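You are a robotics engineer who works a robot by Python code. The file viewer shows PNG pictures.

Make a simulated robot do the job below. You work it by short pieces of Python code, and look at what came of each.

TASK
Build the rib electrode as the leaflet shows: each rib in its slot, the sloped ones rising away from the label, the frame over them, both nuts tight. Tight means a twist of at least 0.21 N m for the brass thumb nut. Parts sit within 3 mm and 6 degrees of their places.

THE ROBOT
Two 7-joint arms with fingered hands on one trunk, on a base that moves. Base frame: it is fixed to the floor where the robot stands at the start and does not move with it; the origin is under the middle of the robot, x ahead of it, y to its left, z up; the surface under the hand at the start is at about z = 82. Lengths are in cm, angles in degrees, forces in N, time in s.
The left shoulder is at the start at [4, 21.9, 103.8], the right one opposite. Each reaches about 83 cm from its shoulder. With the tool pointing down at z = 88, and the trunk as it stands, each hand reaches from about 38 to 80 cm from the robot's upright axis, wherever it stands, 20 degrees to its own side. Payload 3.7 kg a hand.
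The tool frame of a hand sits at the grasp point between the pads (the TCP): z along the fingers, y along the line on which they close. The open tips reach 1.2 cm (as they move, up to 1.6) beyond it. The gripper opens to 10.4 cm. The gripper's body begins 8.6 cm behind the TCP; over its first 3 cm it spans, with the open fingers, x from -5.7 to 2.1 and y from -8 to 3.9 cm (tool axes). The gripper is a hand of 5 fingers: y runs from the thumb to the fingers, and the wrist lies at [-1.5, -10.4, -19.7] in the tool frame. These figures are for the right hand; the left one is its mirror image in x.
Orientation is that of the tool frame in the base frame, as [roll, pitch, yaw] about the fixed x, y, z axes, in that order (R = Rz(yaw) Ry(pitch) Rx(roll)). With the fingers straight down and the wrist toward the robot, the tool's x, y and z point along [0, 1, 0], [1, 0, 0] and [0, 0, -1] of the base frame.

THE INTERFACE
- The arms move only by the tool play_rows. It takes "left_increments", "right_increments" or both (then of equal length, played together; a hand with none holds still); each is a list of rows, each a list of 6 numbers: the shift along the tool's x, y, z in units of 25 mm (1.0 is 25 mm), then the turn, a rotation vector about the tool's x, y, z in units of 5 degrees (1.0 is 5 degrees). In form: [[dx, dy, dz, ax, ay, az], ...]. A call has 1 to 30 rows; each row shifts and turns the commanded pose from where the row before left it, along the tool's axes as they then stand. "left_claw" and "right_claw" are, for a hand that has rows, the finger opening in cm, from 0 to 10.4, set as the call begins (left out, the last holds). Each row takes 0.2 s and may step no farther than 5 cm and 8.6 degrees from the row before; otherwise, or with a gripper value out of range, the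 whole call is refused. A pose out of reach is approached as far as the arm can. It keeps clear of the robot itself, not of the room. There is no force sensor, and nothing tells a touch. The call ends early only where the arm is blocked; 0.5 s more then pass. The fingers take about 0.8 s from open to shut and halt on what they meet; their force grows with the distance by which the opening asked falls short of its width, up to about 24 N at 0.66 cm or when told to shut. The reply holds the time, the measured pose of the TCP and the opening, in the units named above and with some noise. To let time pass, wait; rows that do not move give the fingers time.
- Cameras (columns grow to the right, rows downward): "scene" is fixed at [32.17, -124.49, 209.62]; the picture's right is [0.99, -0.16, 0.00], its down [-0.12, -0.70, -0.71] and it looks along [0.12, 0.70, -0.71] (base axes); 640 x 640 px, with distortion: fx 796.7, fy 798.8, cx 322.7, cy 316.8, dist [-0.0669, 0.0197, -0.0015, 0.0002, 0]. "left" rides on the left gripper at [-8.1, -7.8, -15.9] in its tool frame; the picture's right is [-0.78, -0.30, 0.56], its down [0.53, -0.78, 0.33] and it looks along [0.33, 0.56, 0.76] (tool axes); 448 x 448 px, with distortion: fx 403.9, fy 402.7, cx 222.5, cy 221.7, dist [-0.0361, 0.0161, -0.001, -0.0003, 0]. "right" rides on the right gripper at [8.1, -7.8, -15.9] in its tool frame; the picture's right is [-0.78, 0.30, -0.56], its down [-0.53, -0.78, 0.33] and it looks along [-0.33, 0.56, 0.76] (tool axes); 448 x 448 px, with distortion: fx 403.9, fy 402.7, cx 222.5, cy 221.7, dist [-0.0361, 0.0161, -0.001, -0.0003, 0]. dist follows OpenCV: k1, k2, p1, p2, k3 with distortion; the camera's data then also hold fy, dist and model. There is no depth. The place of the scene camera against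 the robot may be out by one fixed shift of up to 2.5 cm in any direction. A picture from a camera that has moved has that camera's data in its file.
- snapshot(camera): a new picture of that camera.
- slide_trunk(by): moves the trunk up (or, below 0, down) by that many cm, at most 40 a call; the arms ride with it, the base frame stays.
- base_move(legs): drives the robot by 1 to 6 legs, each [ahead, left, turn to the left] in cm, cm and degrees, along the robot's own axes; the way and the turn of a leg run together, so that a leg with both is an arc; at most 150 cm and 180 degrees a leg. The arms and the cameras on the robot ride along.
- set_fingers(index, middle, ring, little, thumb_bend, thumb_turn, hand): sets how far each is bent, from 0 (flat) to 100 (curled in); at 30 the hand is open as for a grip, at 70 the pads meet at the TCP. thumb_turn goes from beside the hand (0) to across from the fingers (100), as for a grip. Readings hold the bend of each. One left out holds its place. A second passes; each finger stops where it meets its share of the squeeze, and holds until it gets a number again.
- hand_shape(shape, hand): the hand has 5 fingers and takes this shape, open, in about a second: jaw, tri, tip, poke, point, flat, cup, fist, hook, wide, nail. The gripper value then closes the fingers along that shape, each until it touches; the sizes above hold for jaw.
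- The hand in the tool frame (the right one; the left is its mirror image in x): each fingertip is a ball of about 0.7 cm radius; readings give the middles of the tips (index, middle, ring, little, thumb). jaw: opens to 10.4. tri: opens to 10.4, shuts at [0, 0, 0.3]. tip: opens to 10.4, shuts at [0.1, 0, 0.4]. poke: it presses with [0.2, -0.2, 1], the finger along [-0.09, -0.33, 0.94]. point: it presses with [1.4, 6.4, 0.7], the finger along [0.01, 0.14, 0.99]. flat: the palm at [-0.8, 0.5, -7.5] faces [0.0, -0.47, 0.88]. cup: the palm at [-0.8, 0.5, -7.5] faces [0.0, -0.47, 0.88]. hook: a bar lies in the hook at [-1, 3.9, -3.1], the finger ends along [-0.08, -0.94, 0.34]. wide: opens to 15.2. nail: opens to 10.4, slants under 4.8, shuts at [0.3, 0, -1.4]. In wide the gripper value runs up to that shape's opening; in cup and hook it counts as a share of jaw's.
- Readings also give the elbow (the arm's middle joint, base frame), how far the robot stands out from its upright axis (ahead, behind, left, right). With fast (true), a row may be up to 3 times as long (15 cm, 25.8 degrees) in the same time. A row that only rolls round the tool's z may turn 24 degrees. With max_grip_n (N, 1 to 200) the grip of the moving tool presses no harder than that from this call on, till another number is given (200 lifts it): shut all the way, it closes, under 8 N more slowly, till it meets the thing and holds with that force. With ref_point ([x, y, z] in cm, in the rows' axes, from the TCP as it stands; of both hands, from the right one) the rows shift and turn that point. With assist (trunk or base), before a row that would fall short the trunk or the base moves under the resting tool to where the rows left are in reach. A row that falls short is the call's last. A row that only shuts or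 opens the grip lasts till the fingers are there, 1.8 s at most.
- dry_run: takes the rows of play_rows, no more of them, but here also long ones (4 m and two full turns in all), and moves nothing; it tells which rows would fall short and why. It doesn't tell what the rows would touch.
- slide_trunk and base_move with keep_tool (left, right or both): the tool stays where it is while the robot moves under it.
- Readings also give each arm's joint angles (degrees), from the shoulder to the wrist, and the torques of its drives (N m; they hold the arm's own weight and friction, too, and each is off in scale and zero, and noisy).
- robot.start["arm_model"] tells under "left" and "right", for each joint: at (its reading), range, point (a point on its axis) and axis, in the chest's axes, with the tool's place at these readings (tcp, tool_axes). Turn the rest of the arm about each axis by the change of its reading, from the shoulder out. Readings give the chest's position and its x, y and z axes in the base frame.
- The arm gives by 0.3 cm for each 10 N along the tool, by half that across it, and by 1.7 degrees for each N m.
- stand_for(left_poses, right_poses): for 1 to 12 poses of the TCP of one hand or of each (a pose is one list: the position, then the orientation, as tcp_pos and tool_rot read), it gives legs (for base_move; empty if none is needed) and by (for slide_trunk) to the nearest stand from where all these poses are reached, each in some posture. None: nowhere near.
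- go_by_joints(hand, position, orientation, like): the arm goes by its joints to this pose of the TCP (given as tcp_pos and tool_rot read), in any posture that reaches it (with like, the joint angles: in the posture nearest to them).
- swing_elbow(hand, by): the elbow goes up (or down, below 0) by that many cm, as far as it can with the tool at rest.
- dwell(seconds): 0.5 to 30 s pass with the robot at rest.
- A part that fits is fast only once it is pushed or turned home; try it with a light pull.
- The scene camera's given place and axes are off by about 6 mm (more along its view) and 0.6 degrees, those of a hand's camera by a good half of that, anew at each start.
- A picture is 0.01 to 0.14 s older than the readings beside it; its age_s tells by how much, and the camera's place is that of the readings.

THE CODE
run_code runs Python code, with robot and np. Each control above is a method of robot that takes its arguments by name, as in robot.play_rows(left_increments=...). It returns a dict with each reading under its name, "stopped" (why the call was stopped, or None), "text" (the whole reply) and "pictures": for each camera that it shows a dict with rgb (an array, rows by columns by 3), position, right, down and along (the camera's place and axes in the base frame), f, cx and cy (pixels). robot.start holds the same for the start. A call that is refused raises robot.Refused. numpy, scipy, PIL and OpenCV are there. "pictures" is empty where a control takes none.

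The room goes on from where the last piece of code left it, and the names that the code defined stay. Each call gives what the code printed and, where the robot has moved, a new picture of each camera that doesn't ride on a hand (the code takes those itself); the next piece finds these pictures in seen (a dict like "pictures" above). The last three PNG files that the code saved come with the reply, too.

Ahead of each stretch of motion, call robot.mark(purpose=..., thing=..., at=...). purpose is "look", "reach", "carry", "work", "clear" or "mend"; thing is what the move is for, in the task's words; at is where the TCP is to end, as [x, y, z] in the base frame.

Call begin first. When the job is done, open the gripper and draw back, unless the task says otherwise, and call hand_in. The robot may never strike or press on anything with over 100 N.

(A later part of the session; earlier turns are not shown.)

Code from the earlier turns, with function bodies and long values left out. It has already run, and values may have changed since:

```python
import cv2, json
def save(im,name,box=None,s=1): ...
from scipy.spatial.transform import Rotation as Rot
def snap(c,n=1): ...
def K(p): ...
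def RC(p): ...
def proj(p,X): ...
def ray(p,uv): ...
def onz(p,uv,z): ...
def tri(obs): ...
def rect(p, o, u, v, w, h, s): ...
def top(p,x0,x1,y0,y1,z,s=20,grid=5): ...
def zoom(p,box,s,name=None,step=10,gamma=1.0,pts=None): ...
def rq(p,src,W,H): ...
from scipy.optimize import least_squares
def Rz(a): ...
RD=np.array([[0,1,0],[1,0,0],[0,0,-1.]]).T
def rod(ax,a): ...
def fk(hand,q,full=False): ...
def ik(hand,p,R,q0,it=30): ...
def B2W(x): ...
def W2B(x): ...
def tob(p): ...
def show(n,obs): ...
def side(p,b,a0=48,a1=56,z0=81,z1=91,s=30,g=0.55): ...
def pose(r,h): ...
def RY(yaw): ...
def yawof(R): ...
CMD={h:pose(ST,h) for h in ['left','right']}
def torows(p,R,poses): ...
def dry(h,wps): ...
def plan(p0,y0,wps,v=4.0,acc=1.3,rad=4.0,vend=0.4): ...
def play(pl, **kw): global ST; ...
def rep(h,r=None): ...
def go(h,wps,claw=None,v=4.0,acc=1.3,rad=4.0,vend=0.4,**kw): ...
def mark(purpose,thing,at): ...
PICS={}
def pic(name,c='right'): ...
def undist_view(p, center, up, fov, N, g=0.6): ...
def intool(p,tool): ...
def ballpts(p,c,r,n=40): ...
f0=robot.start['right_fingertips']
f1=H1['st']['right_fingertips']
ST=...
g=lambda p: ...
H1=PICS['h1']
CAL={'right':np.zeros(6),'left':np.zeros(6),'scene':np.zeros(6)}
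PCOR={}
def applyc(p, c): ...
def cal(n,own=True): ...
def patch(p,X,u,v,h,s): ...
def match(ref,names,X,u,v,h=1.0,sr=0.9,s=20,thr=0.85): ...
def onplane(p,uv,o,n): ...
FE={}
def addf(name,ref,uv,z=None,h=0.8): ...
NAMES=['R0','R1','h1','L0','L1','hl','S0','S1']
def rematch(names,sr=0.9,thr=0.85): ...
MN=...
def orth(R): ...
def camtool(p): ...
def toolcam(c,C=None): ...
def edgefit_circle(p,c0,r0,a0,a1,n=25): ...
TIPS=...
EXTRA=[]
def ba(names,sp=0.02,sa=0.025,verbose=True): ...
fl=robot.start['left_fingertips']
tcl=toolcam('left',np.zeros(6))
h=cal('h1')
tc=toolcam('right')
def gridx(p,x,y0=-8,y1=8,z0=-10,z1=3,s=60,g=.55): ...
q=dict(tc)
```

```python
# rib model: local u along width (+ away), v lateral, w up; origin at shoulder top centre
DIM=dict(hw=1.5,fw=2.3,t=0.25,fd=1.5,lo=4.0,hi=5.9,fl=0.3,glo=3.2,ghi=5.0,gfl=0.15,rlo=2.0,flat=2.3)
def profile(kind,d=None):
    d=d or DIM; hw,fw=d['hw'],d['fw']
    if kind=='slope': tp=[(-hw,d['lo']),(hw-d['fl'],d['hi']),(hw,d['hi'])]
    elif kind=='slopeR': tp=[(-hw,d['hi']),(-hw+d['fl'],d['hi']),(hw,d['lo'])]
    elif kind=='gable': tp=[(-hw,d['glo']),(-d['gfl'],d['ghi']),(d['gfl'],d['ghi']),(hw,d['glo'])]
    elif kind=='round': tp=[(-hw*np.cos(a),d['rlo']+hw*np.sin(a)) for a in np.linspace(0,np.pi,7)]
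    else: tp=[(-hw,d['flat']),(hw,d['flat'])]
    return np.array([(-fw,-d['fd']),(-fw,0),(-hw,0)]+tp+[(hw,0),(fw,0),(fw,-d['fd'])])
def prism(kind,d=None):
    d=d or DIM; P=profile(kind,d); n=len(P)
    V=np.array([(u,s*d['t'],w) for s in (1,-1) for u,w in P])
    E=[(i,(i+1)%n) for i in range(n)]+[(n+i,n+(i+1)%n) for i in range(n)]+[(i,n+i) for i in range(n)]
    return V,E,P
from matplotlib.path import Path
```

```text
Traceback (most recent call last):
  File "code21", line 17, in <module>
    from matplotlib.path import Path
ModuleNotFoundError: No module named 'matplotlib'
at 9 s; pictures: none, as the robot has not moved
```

```python
def inpoly(P,Q):
    x,y=Q[...,0],Q[...,1]; c=np.zeros(x.shape,bool)
    for i in range(len(P)):
        (x1,y1),(x2,y2)=P[i],P[(i+1)%len(P)]
        if y1!=y2: c^=((y1>y)!=(y2>y))&(x<(x2-x1)*(y-y1)/(y2-y1)+x1)
    return c
def RM(x): return Rot.from_rotvec(np.radians(x[3:6])).as_matrix()
def hidden(X,cam,kind,x,d=None,eps=0.02):
    d=d or DIM; R=RM(x); Xl=(X-x[:3])@R; cl=(cam-x[:3])@R; P=profile(kind,d)
    D=cl-Xl; D/=np.linalg.norm(D,axis=1)[:,None]; dv=np.where(np.abs(D[:,1])<1e-4,1e-4,D[:,1])
    t1=(d['t']-eps-Xl[:,1])/dv; t2=(-d['t']+eps-Xl[:,1])/dv
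    lo=np.maximum(np.minimum(t1,t2),0.06); hi=np.minimum(np.maximum(t1,t2),12)
    T=lo[:,None]+(hi-lo)[:,None]*np.linspace(0,1,25)
    Q=(Xl[:,None]+T[...,None]*D[:,None])[...,[0,2]]
    return (hi>lo)&inpoly(P,Q).any(1)
def samples(kind,d=None,step=0.15):
    V,E,P=prism(kind,d); out=[]
    for i,j in E:
        L=np.linalg.norm(V[i]-V[j]); n=max(2,int(L/step))
        for t in (np.arange(n)+.5)/n:
            if min(t,1-t)*L>0.09: out.append((i,j,t))
    return np.array(out)
def spts(kind,S,x,d=None):
    V,_,_=prism(kind,d); i,j,t=S[:,0].astype(int),S[:,1].astype(int),S[:,2:]
    X=V[i]*(1-t)+V[j]*t; Dr=V[j]-V[i]; Dr/=np.linalg.norm(Dr,axis=1)[:,None]
    R=RM(x); return X@R.T+x[:3],Dr@R.T,X
def lum(p):
    return np.log(cv2.GaussianBlur(p['rgb'].astype(np.float32),(0,0),0.5)+12)
def findedge(p,X,Dr,sr=2.5,thr=0.02):
    uv=proj(p,X); tg=proj(p,X+0.05*Dr)-uv; tg/=np.linalg.norm(tg,axis=1)[:,None]+1e-9; nr=np.c_[-tg[:,1],tg[:,0]]
    s=np.arange(-sr-.6,sr+.61,.2); g=cv2.GaussianBlur(p['rgb'].astype(np.float32),(0,0),0.5); v=0
    for o in (-1,0,1):
        xy=(uv[:,None]+o*tg[:,None]+s[None,:,None]*nr[:,None]).astype(np.float32)
        v=v+cv2.remap(g,xy[...,0],xy[...,1],cv2.INTER_CUBIC)/3
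    dd=np.linalg.norm(v[:,4:]-v[:,:-4],axis=2)/1.732/0.8; s2=s[2:-2]
    k=np.argmax(dd*np.exp(-(s2/(1.5*sr))**2),1); r=np.arange(len(k))
    for _ in range(3):
        kk=np.clip(k,1,len(s2)-2); k=kk+np.argmax(np.stack([dd[r,kk-1],dd[r,kk],dd[r,kk+1]],1),1)-1
    ok=(k>0)&(k<len(s2)-1); k=np.clip(k,1,len(s2)-2)
    a,b,c=dd[r,k-1],dd[r,k],dd[r,k+1]; off=s2[k]+0.2*np.clip(0.5*(a-c)/(a-2*b+c-1e-9),-1,1)
    N=p['rgb'].shape[0]; ok&=(b>3)&(uv>3).all(1)&(uv<N-4).all(1)
    return uv+off[:,None]*nr,nr,ok,np.clip(b/12,0,1)
def visible(p,kind,x,d=None,others=(),zmin=None,mask=None):
    S=samples(kind,d); X,Dr,Xl=spts(kind,S,x,d); ok=~hidden(X,p['position'],kind,x,d)
    for k2,x2 in others: ok&=~hidden(X,p['position'],k2,x2,d,eps=-0.08)
    if zmin is not None: ok&=Xl[:,2]>zmin
    uv=proj(p,X); N=p['rgb'].shape[0]; ok&=(uv>2).all(1)&(uv<N-3).all(1)
    if mask is not None:
        ui=np.clip(uv.round().astype(int),0,N-1); ok&=~mask[ui[:,1],ui[:,0]]
    return S[ok]
def fitrib(views,kind,x0,sig,free=(),others=(),zmin=-0.05,srs=(3,2,1.5,1.2),dsig=0.3,xp=None):
    # views: [(pic,mask)]
    x=np.array(x0,float); d=dict(DIM); xp=np.array(x0 if xp is None else xp,float); sig=np.array(sig,float)
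    for sr in srs:
        M=[]
        for p,mask in views:
            S=visible(p,kind,x,d,others,zmin,mask); X,Dr,_=spts(kind,S,x,d); e,nr,ok,w=findedge(p,X,Dr,sr); M.append((p,S[ok],e[ok],nr[ok],w[ok]))
        def res(y,raw=False):
            dd=dict(d); dd.update(zip(free,y[6:])); r=[]
            for p,S,e,nr,w in M:
                q=((proj(p,spts(kind,S,y[:6],dd)[0])-e)*nr).sum(1)
                if raw: r.append(q); continue
                q=q/0.5; r.append(w*np.sign(q)*np.sqrt(np.log1p(q*q)))
            if raw: return np.concatenate(r)
            return np.concatenate(r+[(y[:6]-xp)/sig,(y[6:]-[DIM[k] for k in free])/dsig])
        s=least_squares(res,np.r_[x,[d[k] for k in free]],max_nfev=25); x=s.x[:6]; d.update(zip(free,s.x[6:]))
    q=res(s.x,True); cov=np.sqrt(np.diag(np.linalg.pinv(s.jac.T@s.jac)))
    print(kind,'x',x.round(2),'+-',cov[:6].round(2),{k:round(float(d[k]),2) for k in free},'n',len(q),'med %.2f'%np.median(np.abs(q)))
    return x,d
def ribpts(p,kind,x,d=None,others=(),zmin=None,mask=None):
    S=visible(p,kind,x,d,others,zmin,mask); return proj(p,spts(kind,S,x,d)[0]) if len(S) else np.zeros((0,2))
def polymask(polys):
    m=np.zeros((448,448),np.uint8)
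    for P in polys: cv2.fillPoly(m,[np.int32(P)],1)
    return m>0
MH1=polymask([[(448,190),(360,138),(320,144),(260,180),(215,235),(225,258),(250,262),(248,300),(236,345),(180,338),(168,365),(180,398),(260,416),(310,400),(362,365),(380,448),(448,448)]])
KIND={1:'round',2:'slope',3:'round',4:'slope',5:'flat',6:'flat',7:'gable',8:'gable',9:'slopeR'}
RX={i:np.array([51.42,-22.55-2.6*(i-4),83.5,0,0,0.4]) for i in KIND}
h=cal('h1')
oth=lambda i:[(KIND[j],RX[j]) for j in RX if j!=i]
x,d=fitrib([(h,MH1),(cal('L0'),None),(cal('L1'),None)],'slope',RX[4],[.3,.3,.3,1,1,1],free=('hw','fw','t','lo','hi','fl'),others=oth(4))
x2,d2=fitrib([(h,MH1),(cal('L0'),None),(cal('L1'),None)],'slope',RX[2],[.3,.3,.3,1,1,1],free=('hw','fw','t','lo','hi','fl'),others=oth(2))
pts=np.vstack([ribpts(h,'slope',x,d,oth(4),-.05),ribpts(h,'slope',x2,d2,oth(2),-.05)]+[ribpts(h,KIND[i],RX[i],None,oth(i),-.05) for i in (1,3,5)])
zoom(H1,(0,220,200,400),6.5,'b.png',gamma=0.55,pts=pts)
```

```text
slope x [ 51.2  -22.34  83.94  -0.25   0.79   0.76] +- [0.02 0.02 0.07 0.25 0.4  0.32] {'hw': 1.4, 'fw': 2.2, 't': 0.25, 'lo': 4.03, 'hi': 6.19, 'fl': 0.52} n 339 med 0.22
slope x [ 51.13 -17.17  83.52  -0.13   0.95   1.53] +- [0.03 0.01 0.08 0.15 0.42 0.28] {'hw': 1.34, 'fw': 2.35, 't': 0.27, 'lo': 4.02, 'hi': 6.67, 'fl': 0.27} n 406 med 0.26
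at 9 s; pictures: b.png
```

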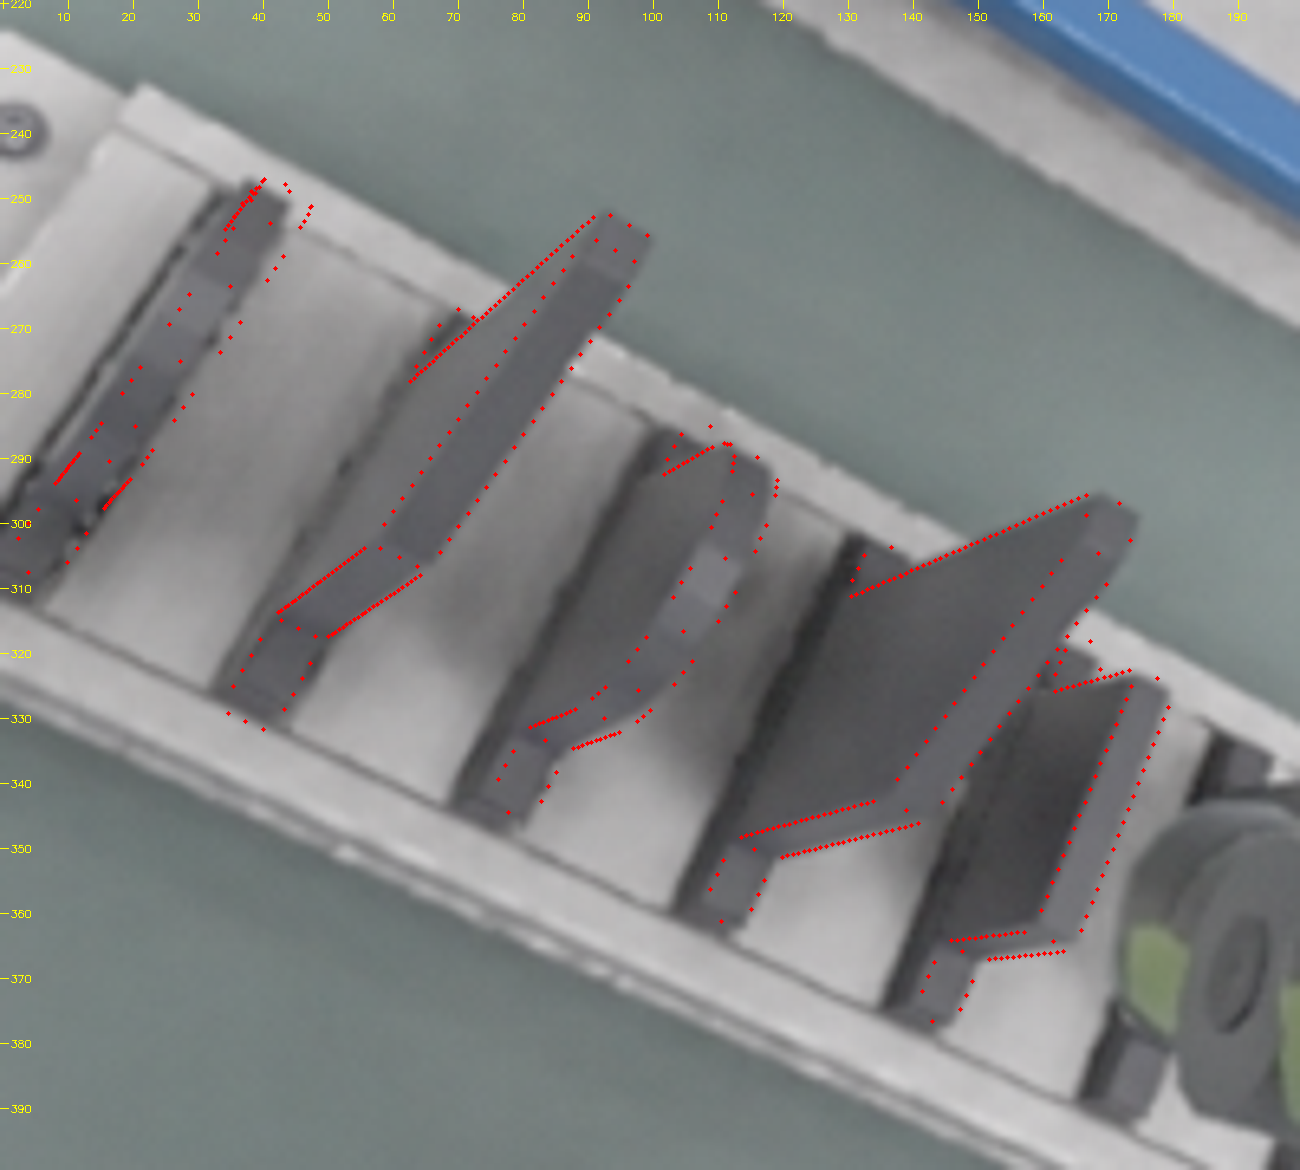

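```python
def pic(name,c='right',n=3):
    p=tob(snap(c,n)); p['st']=ST; p['cam']=c
    if c!='scene':
        p['tool']=pose(ST,c); p['cmd']=CMD[c]; t,R=camtool(p); p['T']=(t,R)
        print(name,'tool by camera',t.round(2),'-cmd',(t-CMD[c][0]).round(2),np.degrees(Rot.from_matrix(R@CMD[c][1].T).as_rotvec()).round(2))
    PICS[name]=p; return p
go('right',[((51.35,-22.35,89.0),0)],v=2.5,acc=0.9,vend=0.3)
p=pic('h2');save(p['rgb'],'r.png',None,2.5)
```

```text
right t 10.3 cmd [ 51.35 -22.35  89.  ] yaw 0.0 err [-0.23  0.03 -0.18] [-0.1  0.2  0.1] grip 5.01 q [93, 20, -85, 94, -122, 85, -107]
h2 tool by camera [ 51.14 -22.32  88.76] -cmd [-0.21  0.03 -0.24] [-0.07  0.18  0.12]
at 10 s; pictures: scene, r.png
```

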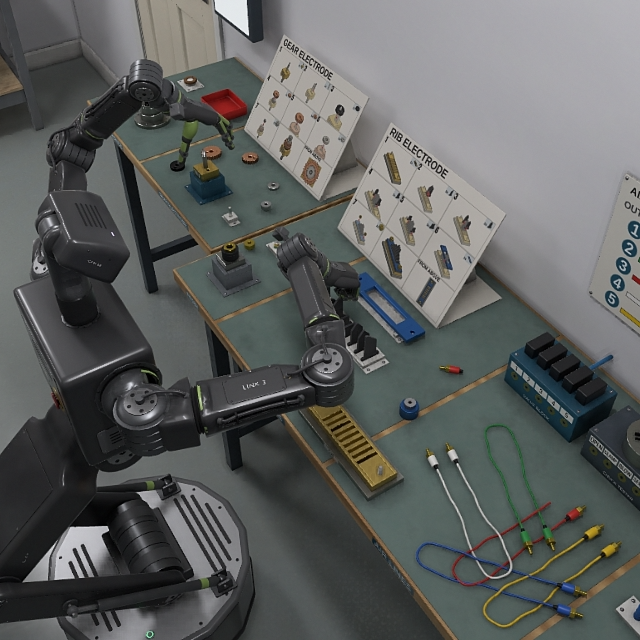

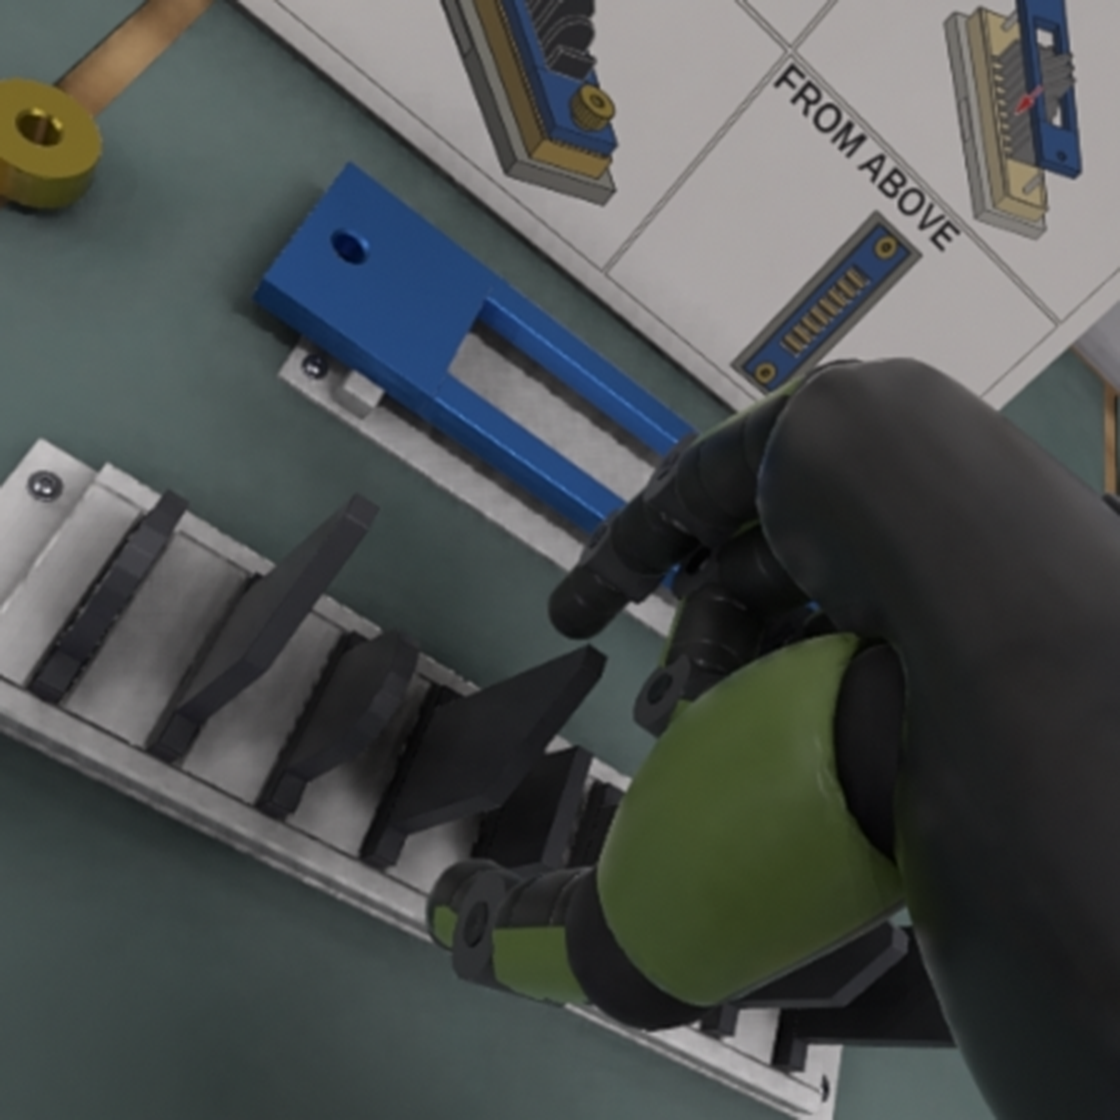

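```python
NAMES=['R0','R1','h1','h2','L0','L1','hl','S0','S1']
for k in ['winFL','frFL','gFL','bFL']: FE.pop(k,None)
addf('scrFL2','h2',(17.3,194.3),82.45,.6); addf('rackFL','h2',(42,185),83.3,.4); addf('frNL','h2',(104,113),84,.5); addf('frFL','h2',(140,65),84,.5); addf('blk','h2',(145,153),83,.5)
addf('nut1b','h2',(16,51),83.7,.7)
addf('r2top','h2',(144,204),89.8,.35);addf('r4top','h2',(237,263),89.8,.35)
rematch(NAMES,0.5,0.8); ba(NAMES,sp=0.1,sa=0.1)
for k,f in FE.items():
    if not k.startswith('lf'): print(k,f['X'].round(2),list(f['obs']))
```

```text
cost 51.42451746655299
right [ 0.07  0.1  -0.16  0.   -0.25 -0.12] [0.06 0.06 0.14 0.14 0.12 0.12]
left [ 0.12 -0.03 -0.21 -0.09  0.52 -0.39] [0.07 0.07 0.13 0.14 0.14 0.12]
scene [-0.44 -0.13 -1.4  -0.07  0.19  0.53] [0.51 0.57 0.58 0.18 0.17 0.17]
R0 8 med 0.09 max 0.1 [-0.08  0.1  -0.01 -0.09 -0.09 -0.08]
R1 15 med 0.09 max 0.2 [-0.01 -0.01 -0.02  0.04 -0.03 -0.06]
h1 24 med 0.11 max 1.6 [ 0.01 -0.04 -0.01  0.05 -0.02  0.15]
h2 19 med 0.13 max 0.5 [ 0.06 -0.06  0.01  0.02  0.08 -0.04]
L0 32 med 0.14 max 0.9 [ 0.04  0.   -0.03 -0.04  0.05  0.04]
L1 32 med 0.11 max 0.4 [ 0.05 -0.05 -0.02  0.03  0.07 -0.1 ]
hl 12 med 0.1 max 0.4 [-0.01 -0.01  0.04  0.02 -0.01 -0.01]
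S0 33 med 0.14 max 0.4 [ 0.  0.  0. -0.  0.  0.]
S1 28 med 0.13 max 0.3 [-0. -0. -0.  0. -0. -0.]
scrFL [ 53.24 -12.08  82.37] ['L0', 'L1']
scrNL [ 49.29 -12.12  82.28] ['L0', 'L1']
scrFR [ 53.5  -37.61  82.3 ] ['R0', 'R1', 'S0', 'S1']
scrNR [ 49.49 -37.65  82.35] ['R0', 'R1', 'h1', 'S0', 'S1']
holeL [ 62.86 -14.5   84.03] ['h1', 'h2', 'L0', 'L1', 'S0']
holeR [ 62.97 -35.09  84.17] ['R1', 'R0', 'L0', 'S0', 'S1']
stscr [ 60.17 -15.5   82.38] ['h1', 'h2', 'L0', 'L1']
nut1 [60.16 -7.37 83.71] ['L1', 'L0', 'hl', 'S0']
nut2 [47.23 11.48 83.67] ['hl', 'S1']
wb1 [52.64 -1.49 82.41] ['L1', 'L0', 'hl']
wb2 [52.82 10.23 82.3 ] ['hl']
ch1 [43.18  0.62 82.3 ] ['L1']
plug [ 64.08 -47.47  83.24] ['R1', 'R0']
hold [ 50.1  -51.54  85.42] ['R1', 'R0', 'S0', 'S1']
wash [58.26 23.08 83.72] ['hl', 'L0', 'S0', 'S1']
wash2 [64.69 30.65 82.7 ] ['hl', 'L0', 'S0']
strip [69.94 -6.57 81.78] ['h1', 'L0', 'L1', 'hl', 'S0']
scrFL2 [ 53.21 -12.06  82.34] ['h2', 'L0', 'L1']
rackFL [ 54.19 -12.83  82.97] ['h2', 'h1', 'L0', 'L1']
frNL [ 60.07 -13.24  84.01] ['h2', 'h1', 'L0', 'L1']
frFL [ 65.31 -13.24  84.1 ] ['h2', 'h1', 'L0', 'L1', 'S0']
blk [ 60.09 -16.7   83.09] ['h2', 'h1', 'L0', 'L1', 'S0', 'S1']
nut1b [60.09 -7.36 83.7 ] []
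r2top [ 52.46 -17.01  89.99] ['h2', 'h1', 'L0']
r4top [ 52.63 -22.26  89.89] ['h2', 'h1', 'L1']
at 10 s; pictures: none, as the robot has not moved
```

```python
def truetool(p):
    # p: calibrated camera (bench frame) -> tool pose
    tc=toolcam(p['cam']); R=orth(RC(p).T@RC(tc)); return p['position']-R@tc['position'],R
for n in ['h1','h2']:
    t,R=truetool(cal(n)); print(n,t.round(2),(t-PICS[n]['cmd'][0]).round(2),np.degrees(Rot.from_matrix(R@RD.T).as_rotvec()).round(2))
DIM.update(hw=1.45,fw=2.25,lo=4.1,hi=6.2,fl=0.45)
RX={i:np.array([51.35,-22.3-2.6*(i-4),83.75,0,0,0.3]) for i in KIND}
V2=[(cal('h1'),MH1),(cal('h2'),MH1),(cal('L0'),None),(cal('L1'),None)]
x,d=fitrib(V2,'slope',RX[4],[.3,.3,.3,1,1,1],free=('hw','fw','t','lo','hi','fl'),others=oth(4))
x2,d2=fitrib(V2,'slope',RX[2],[.3,.3,.3,1,1,1],free=('hw','fw','t','lo','hi','fl'),others=oth(2))
x3,d3=fitrib(V2,'round',RX[3],[.3,.3,.1,1,1,1],free=('hw','rlo'),others=oth(3))
x5,d5=fitrib(V2,'flat',RX[5],[.3,.3,.1,1,1,1],free=('hw','flat'),others=oth(5))
h=cal('h2')
pts=np.vstack([ribpts(h,'slope',x,d,oth(4),-.05),ribpts(h,'slope',x2,d2,oth(2),-.05),ribpts(h,'round',x3,d3,oth(3),-.05),ribpts(h,'flat',x5,d5,oth(5),-.05)])
zoom(h,(50,185,260,375),6.2,'b.png',gamma=0.45,pts=pts)
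```

```text
h1 [ 51.61 -22.08  95.93] [ 0.01 -0.08 -0.07] [-0.1   0.12  0.2 ]
h2 [ 51.23 -22.35  88.81] [-0.12 -0.   -0.19] [-0.15  0.13  0.13]
slope x [ 51.35 -22.26  83.74   0.18   0.39   0.57] +- [0.02 0.02 0.05 0.23 0.31 0.27] {'hw': 1.43, 'fw': 2.18, 't': 0.25, 'lo': 3.97, 'hi': 6.18, 'fl': 0.51} n 459 med 0.25
slope x [ 51.21 -17.    83.53   0.71   1.74   0.84] +- [0.03 0.01 0.08 0.14 0.39 0.22] {'hw': 1.4, 'fw': 2.37, 't': 0.27, 'lo': 3.95, 'hi': 6.3, 'fl': 0.48} n 543 med 0.27
round x [ 5.128e+01 -1.965e+01  8.375e+01 -5.000e-02  1.390e+00  1.170e+00] +- [0.02 0.02 0.06 0.31 0.51 0.3 ] {'hw': 1.41, 'rlo': 2.34} n 277 med 0.28
flat x [ 51.33 -24.86  83.72  -0.23   1.31   0.42] +- [0.02 0.02 0.06 0.56 0.52 0.33] {'hw': 1.43, 'flat': 2.43} n 239 med 0.17
at 10 s; pictures: b.png
```

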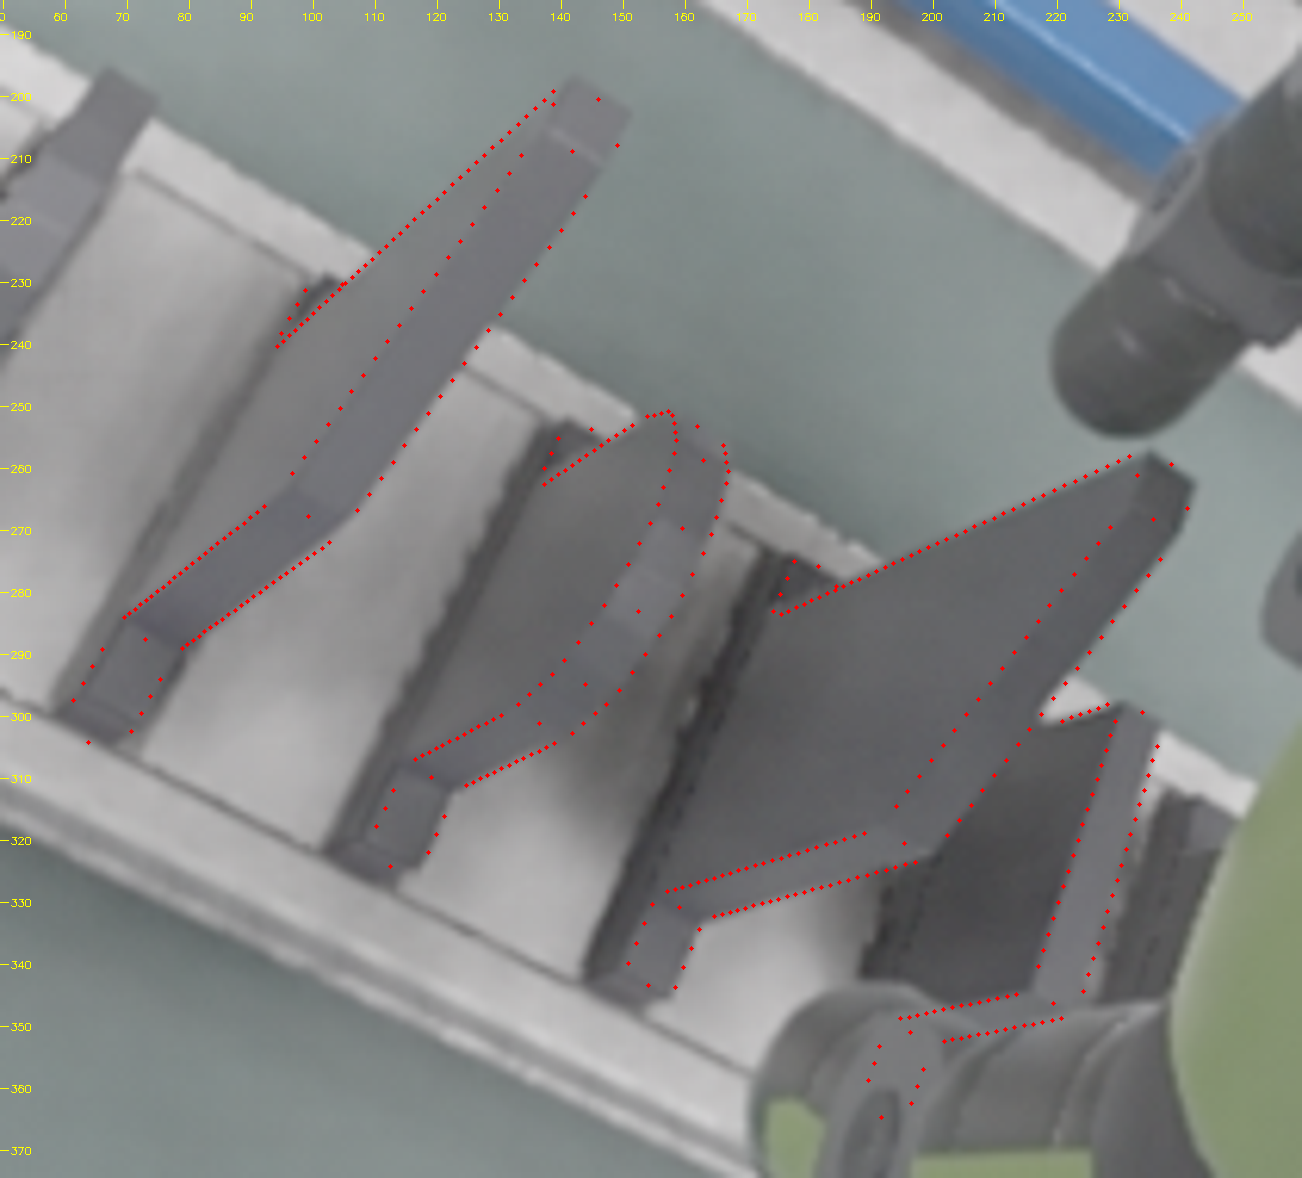

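```python
DIM.update(hw=1.42,fw=2.2,lo=4.0,hi=6.2,fl=0.5,rlo=2.35,flat=2.42)
RX[4]=x
go('right',[((51.5,-22.32,87.75),0)],v=1,acc=0.6,vend=0.3)
play({'right':[(CMD['right'][0],0)]},right_claw=0,max_grip_n=10)
print(ST['right_fingertips'],ST['right_bend'])
p=pic('g4');save(p['rgb'],'r.png',None,2.5)
```

```text
right t 11.2 cmd [ 51.5  -22.32  87.75] yaw 0.0 err [-0.08  0.26 -0.16] [-0.   0.2  0.1] grip 5.01 q [92, 20, -86, 93, -123, 84, -106]
right t 12.7 cmd [ 51.5  -22.32  87.75] yaw 0.0 err [-0.07  0.27 -0.15] [-0.   0.2  0.1] grip 2.45 q [92, 20, -85, 93, -123, 84, -106]
[[-0.02, 1.78, 0.39], [-0.89, -0.42, -4.91], [-2.48, -0.69, -5.64], [-3.65, -0.89, -6.48], [0.07, -2.11, 0.3]] [61.0, 94.0, 96.0, 98.0, 60.0, 100.0]
g4 tool by camera [ 51.41 -22.18  87.71] -cmd [-0.09  0.14 -0.04] [-0.03  0.17  0.23]
at 13 s; pictures: scene, r.png
```

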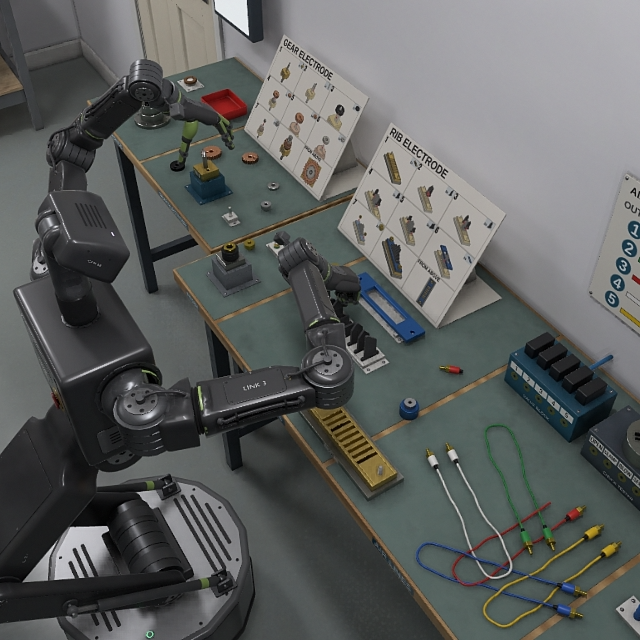

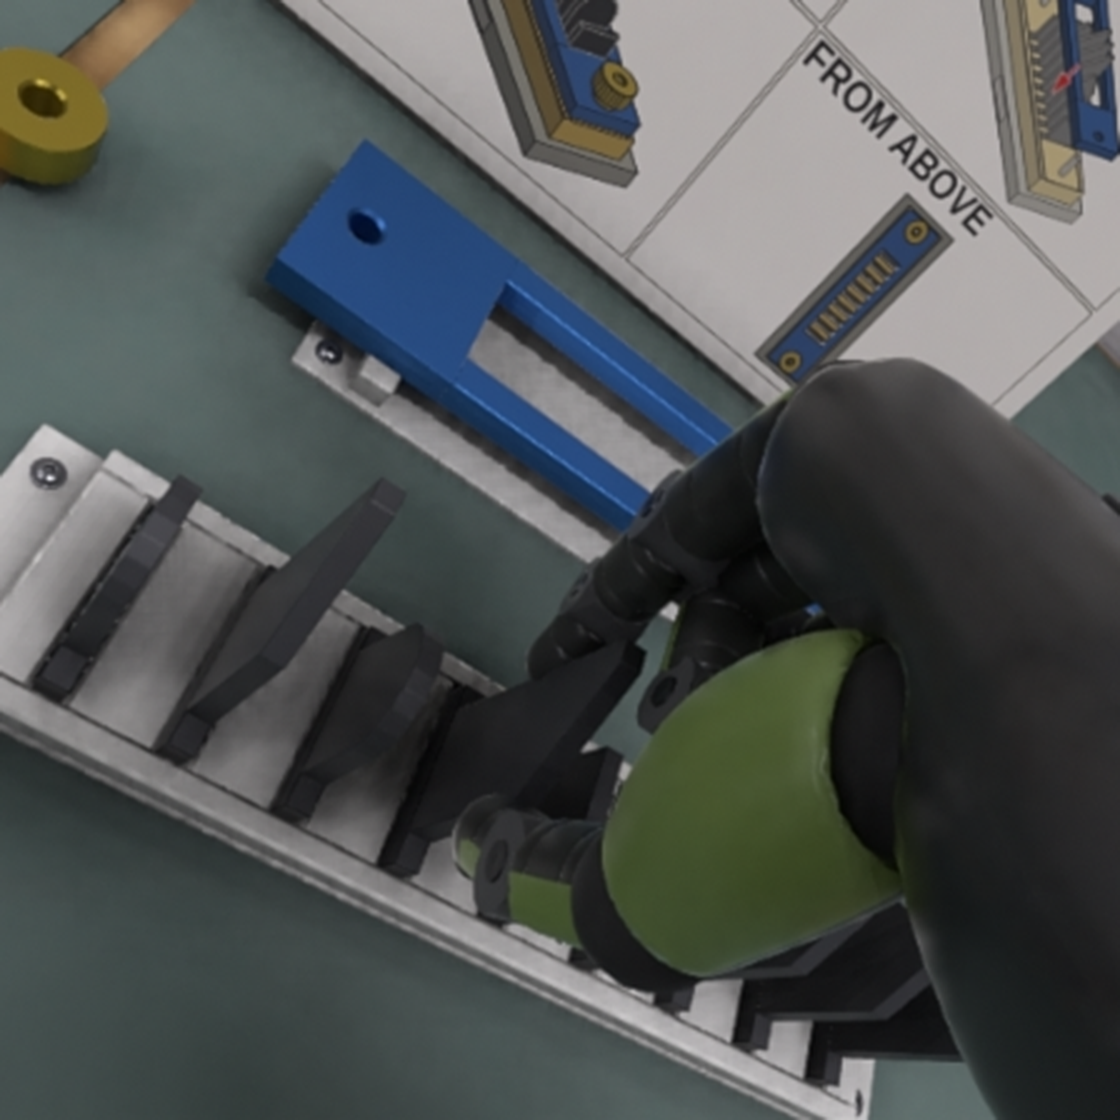

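```python
def localize(n,keys=None,sr=0.4,thr=0.8,refs=None,verbose=True):
    obs=[]
    for k,f in FE.items():
        if keys is not None and k not in keys: continue
        if len(f.get('obs',{}))<2 and not f.get('fixed'): continue
        X=onplane(cal(f['ref']),f['uv'],f['X'],np.cross(f['u'],f['v']))
        o=match(f['ref'],[n],X,f['u'],f['v'],f['h'],sr,thr=thr)
        if n in o: obs.append((f['X'],o[n],k))
    if len(obs)>=2:
        X=np.array([o[0] for o in obs]);U=np.array([o[1] for o in obs])
        def res(c):
            e=(proj(applyc(PICS[n],CAL[PICS[n]['cam']]+c),X)-U)/0.4; m=np.linalg.norm(e,axis=1,keepdims=True)+1e-9
            return np.r_[(e*np.sqrt(4*np.log1p(m*m/4))/m).ravel(),c/.08]
        PCOR[n]=least_squares(res,np.zeros(6)).x
        e=np.linalg.norm(proj(cal(n),X)-U,axis=1)
    else: e=np.zeros(1)
    t,R=truetool(cal(n))
    if verbose: print(n,'n',len(obs),'med %.2f'%np.median(e),'tool',t.round(2),'-cmd',(t-PICS[n]['cmd'][0]).round(2),np.degrees(Rot.from_matrix(R@PICS[n]['cmd'][1].T).as_rotvec()).round(2))
    return t,R
t,R=localize('g4')
MG=polymask([[(448,190),(360,138),(320,144),(260,185),(232,228),(208,262),(211,274),(258,252),(262,262),(252,280),(252,300),(238,326),(200,314),(182,322),(178,345),(190,372),(230,380),(280,395),(362,355),(380,448),(448,448)]])
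xg,d=fitrib([(cal('g4'),MG)],'slope',RX[4],[.15,.15,.03,2,1,2],others=oth(4))
zoom(cal('g4'),(130,220,290,380),7,'b.png',gamma=0.4,pts=np.vstack([ribpts(cal('g4'),'slope',xg,d,oth(4),-.05,MG)]+[ballpts(toolcam('right'),ST['right_fingertips'][i],.7,24) for i in (0,4)]))
```

```text
g4 n 18 med 0.20 tool [ 51.47 -22.34  87.63] -cmd [-0.03 -0.02 -0.12] [-0.08  0.22  0.21]
slope x [ 51.3  -22.25  83.75   1.19   1.28   2.27] +- [0.03 0.02 0.03 0.24 0.35 0.46] {} n 69 med 0.35
at 13 s; pictures: b.png
```

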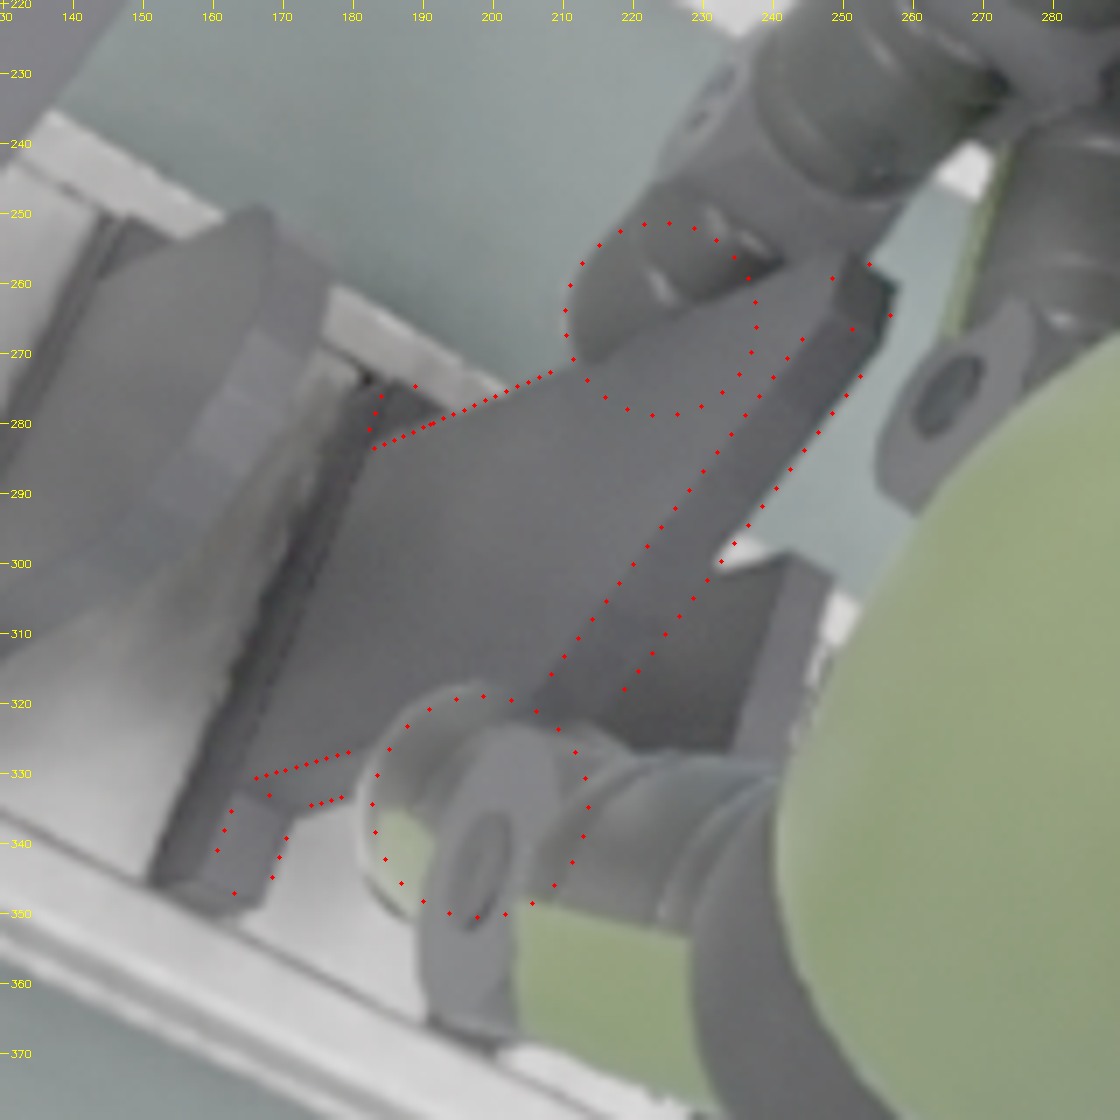

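```python
mark('carry','first tall sloped rib to the middle slot',(35.5,-52.4,88.5))
p0=CMD['right'][0]
go('right',[((p0[0],p0[1],95.0),0),((35.6,-52.3,95.0),0)],v=3.5,acc=0.8,rad=4.0)
p=pic('b1');save(p['rgb'],'r.png',None,2.5)
print(ST['right_fingertips'])
```

```text
right t 17.0 cmd [ 35.6 -52.3  95. ] yaw 0.0 err [-0.03  0.07  0.  ] [-0.   0.2  0.1] grip 0.0 q [96, 83, -71, 130, -100, 84, -133]
b1 tool by camera [ 35.45 -52.3   94.97] -cmd [-0.15  0.   -0.03] [0.07 0.08 0.26]
[[0.13, 0.51, 0.4], [-0.83, -0.13, -5.92], [-2.54, -0.4, -6.53], [-3.66, -0.6, -7.12], [-0.13, -0.41, 0.34]]
at 17 s; pictures: scene, r.png
```

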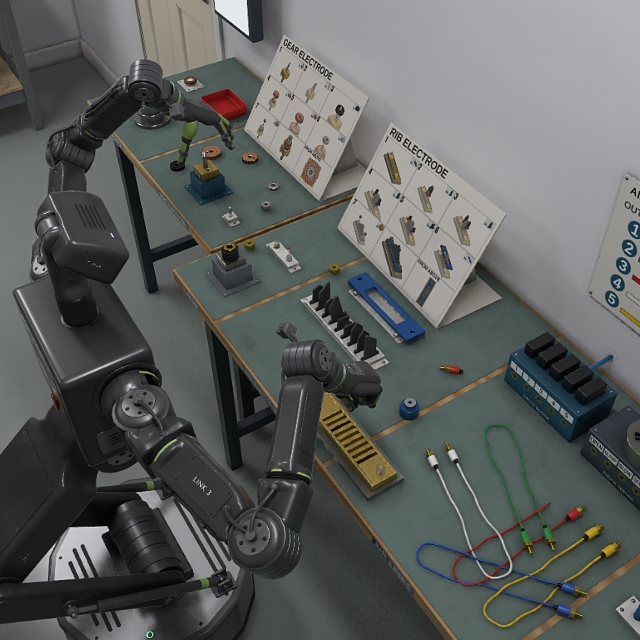

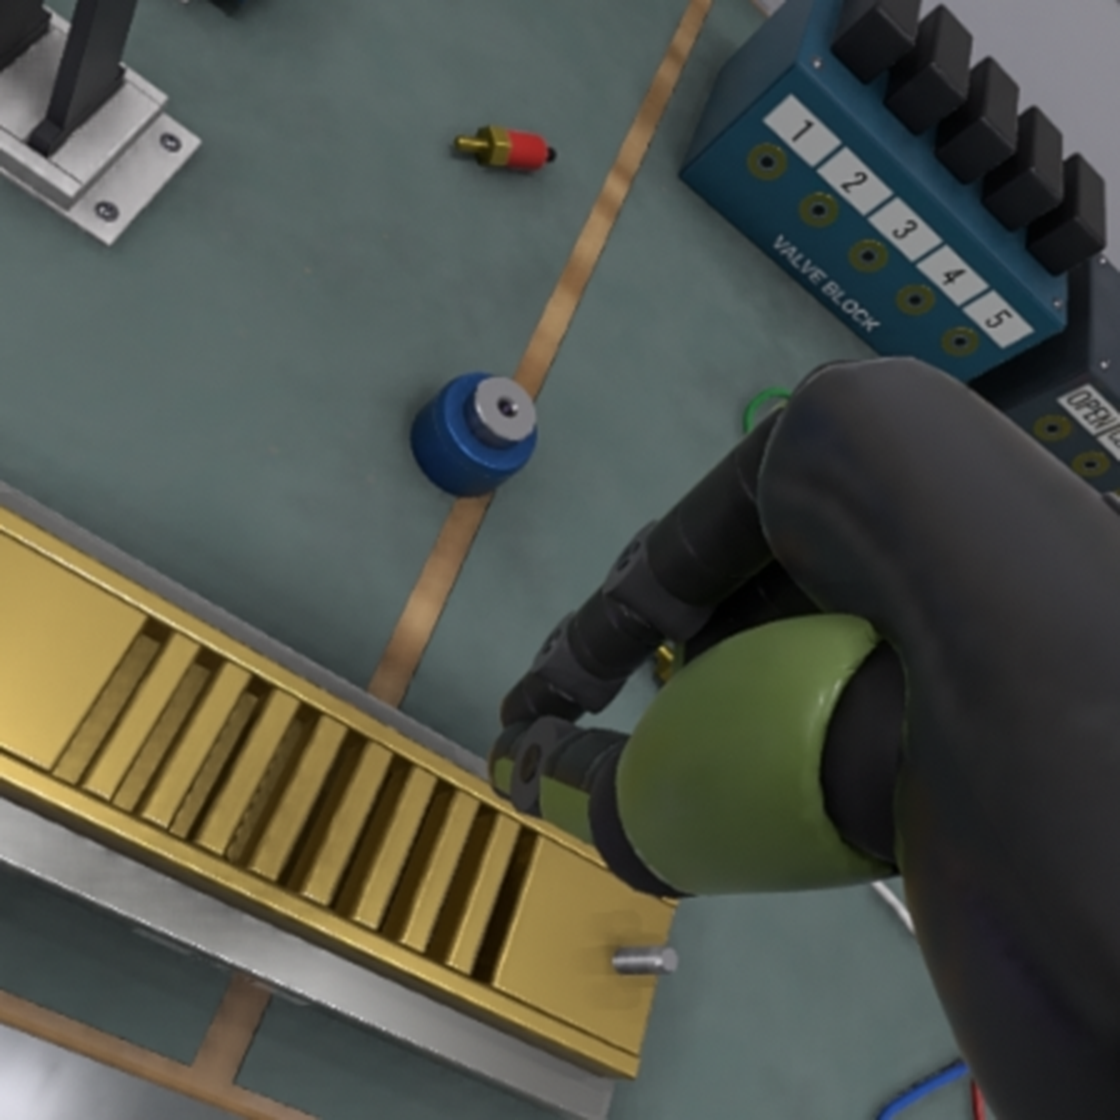

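```python
S2=pic('S2','scene',6)
zoom(S2,(295,265,405,385),9,'a.png',gamma=.6)
save(np.hstack([side(cal('S2'),-22.26+2.6*i,s=36) for i in range(-2,3)]),'b.png')
```

```text
at 17 s; pictures: a.png, b.png
```

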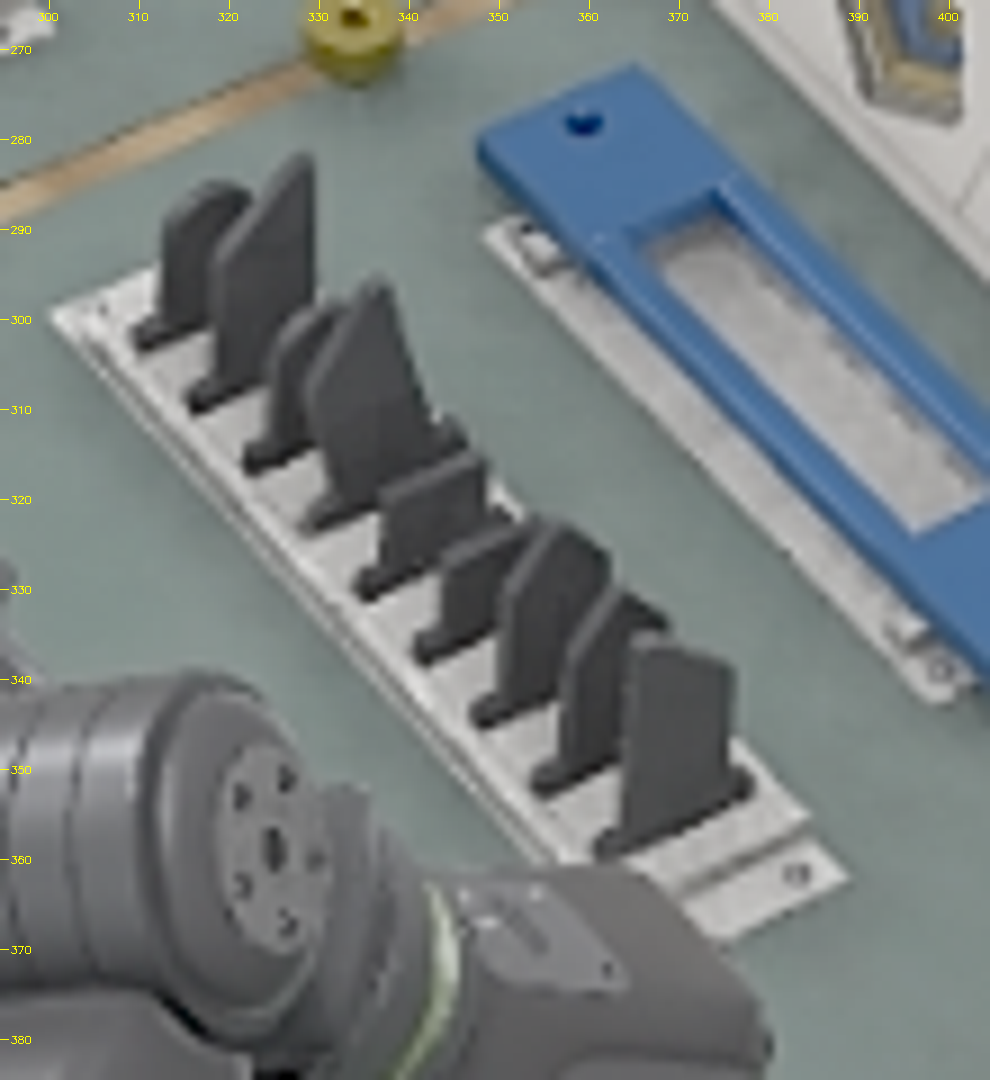

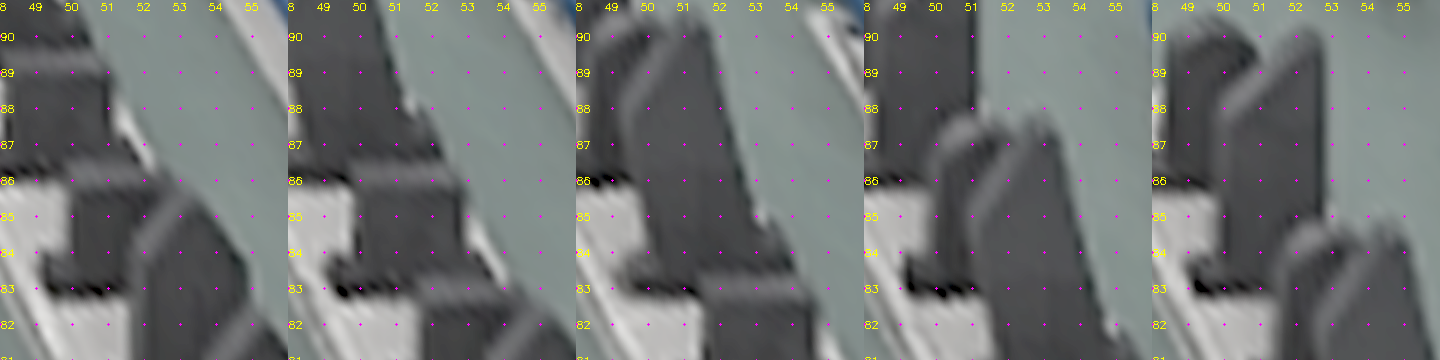

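```python
NAMES=['R0','R1','h1','h2','g4','b1','L0','L1','hl','S0','S1','S2']
for k in ['r4top','nut1b']: FE.pop(k,None)
addf('b_far1','b1',(62,250),84.6,.6); addf('b_near1','b1',(25,310),84.6,.6); addf('b_NR','b1',(255,430),84.8,.6); addf('rackNR','b1',(44,97),82.3,.5); addf('rackFR','b1',(80,57),82.3,.5)
addf('stripE','b1',(85,428),82,1.0)
for i,uv in enumerate([(306.5,64.5),(327,83.5),(347,102),(365.5,119.5),(383.5,136.5),(322,52),(360,92),(398,128),(320,103)]):
    X=onplane(cal('b1'),uv,[74,0,0],np.array([1.,0,0])); FE['vb%d'%i]=dict(ref='b1',uv=np.array(uv,float),X=X,u=np.array([0,-1.,0]),v=np.array([0,0,-1.]),h=1.2)
print(tri([(cal('b1'),(306.5,64.5)),(cal('R0'),(229.5,96))]),tri([(cal('b1'),(383.5,136.5)),(cal('R0'),(297.5,125))]))
save(np.vstack([top(cal(n),30,41,-67,-38,84.7,40,1) for n in ['b1','R0']]),'a.png')
zoom(PICS['b1'],(0,230,150,380),8,'b.png',gamma=.8)
zoom(PICS['b1'],(140,290,290,440),8,'c.png',gamma=.8)
```

```text
(array([ 72.158183  , -57.80367819,  85.91031164]), [array([-0.1,  0. ]), array([ 0.1, -0. ])]) (array([ 72.38775585, -72.35641663,  85.8933061 ]), [array([0.6, 0.1]), array([-0.4,  0. ])])
at 17 s; pictures: a.png, b.png, c.png
```

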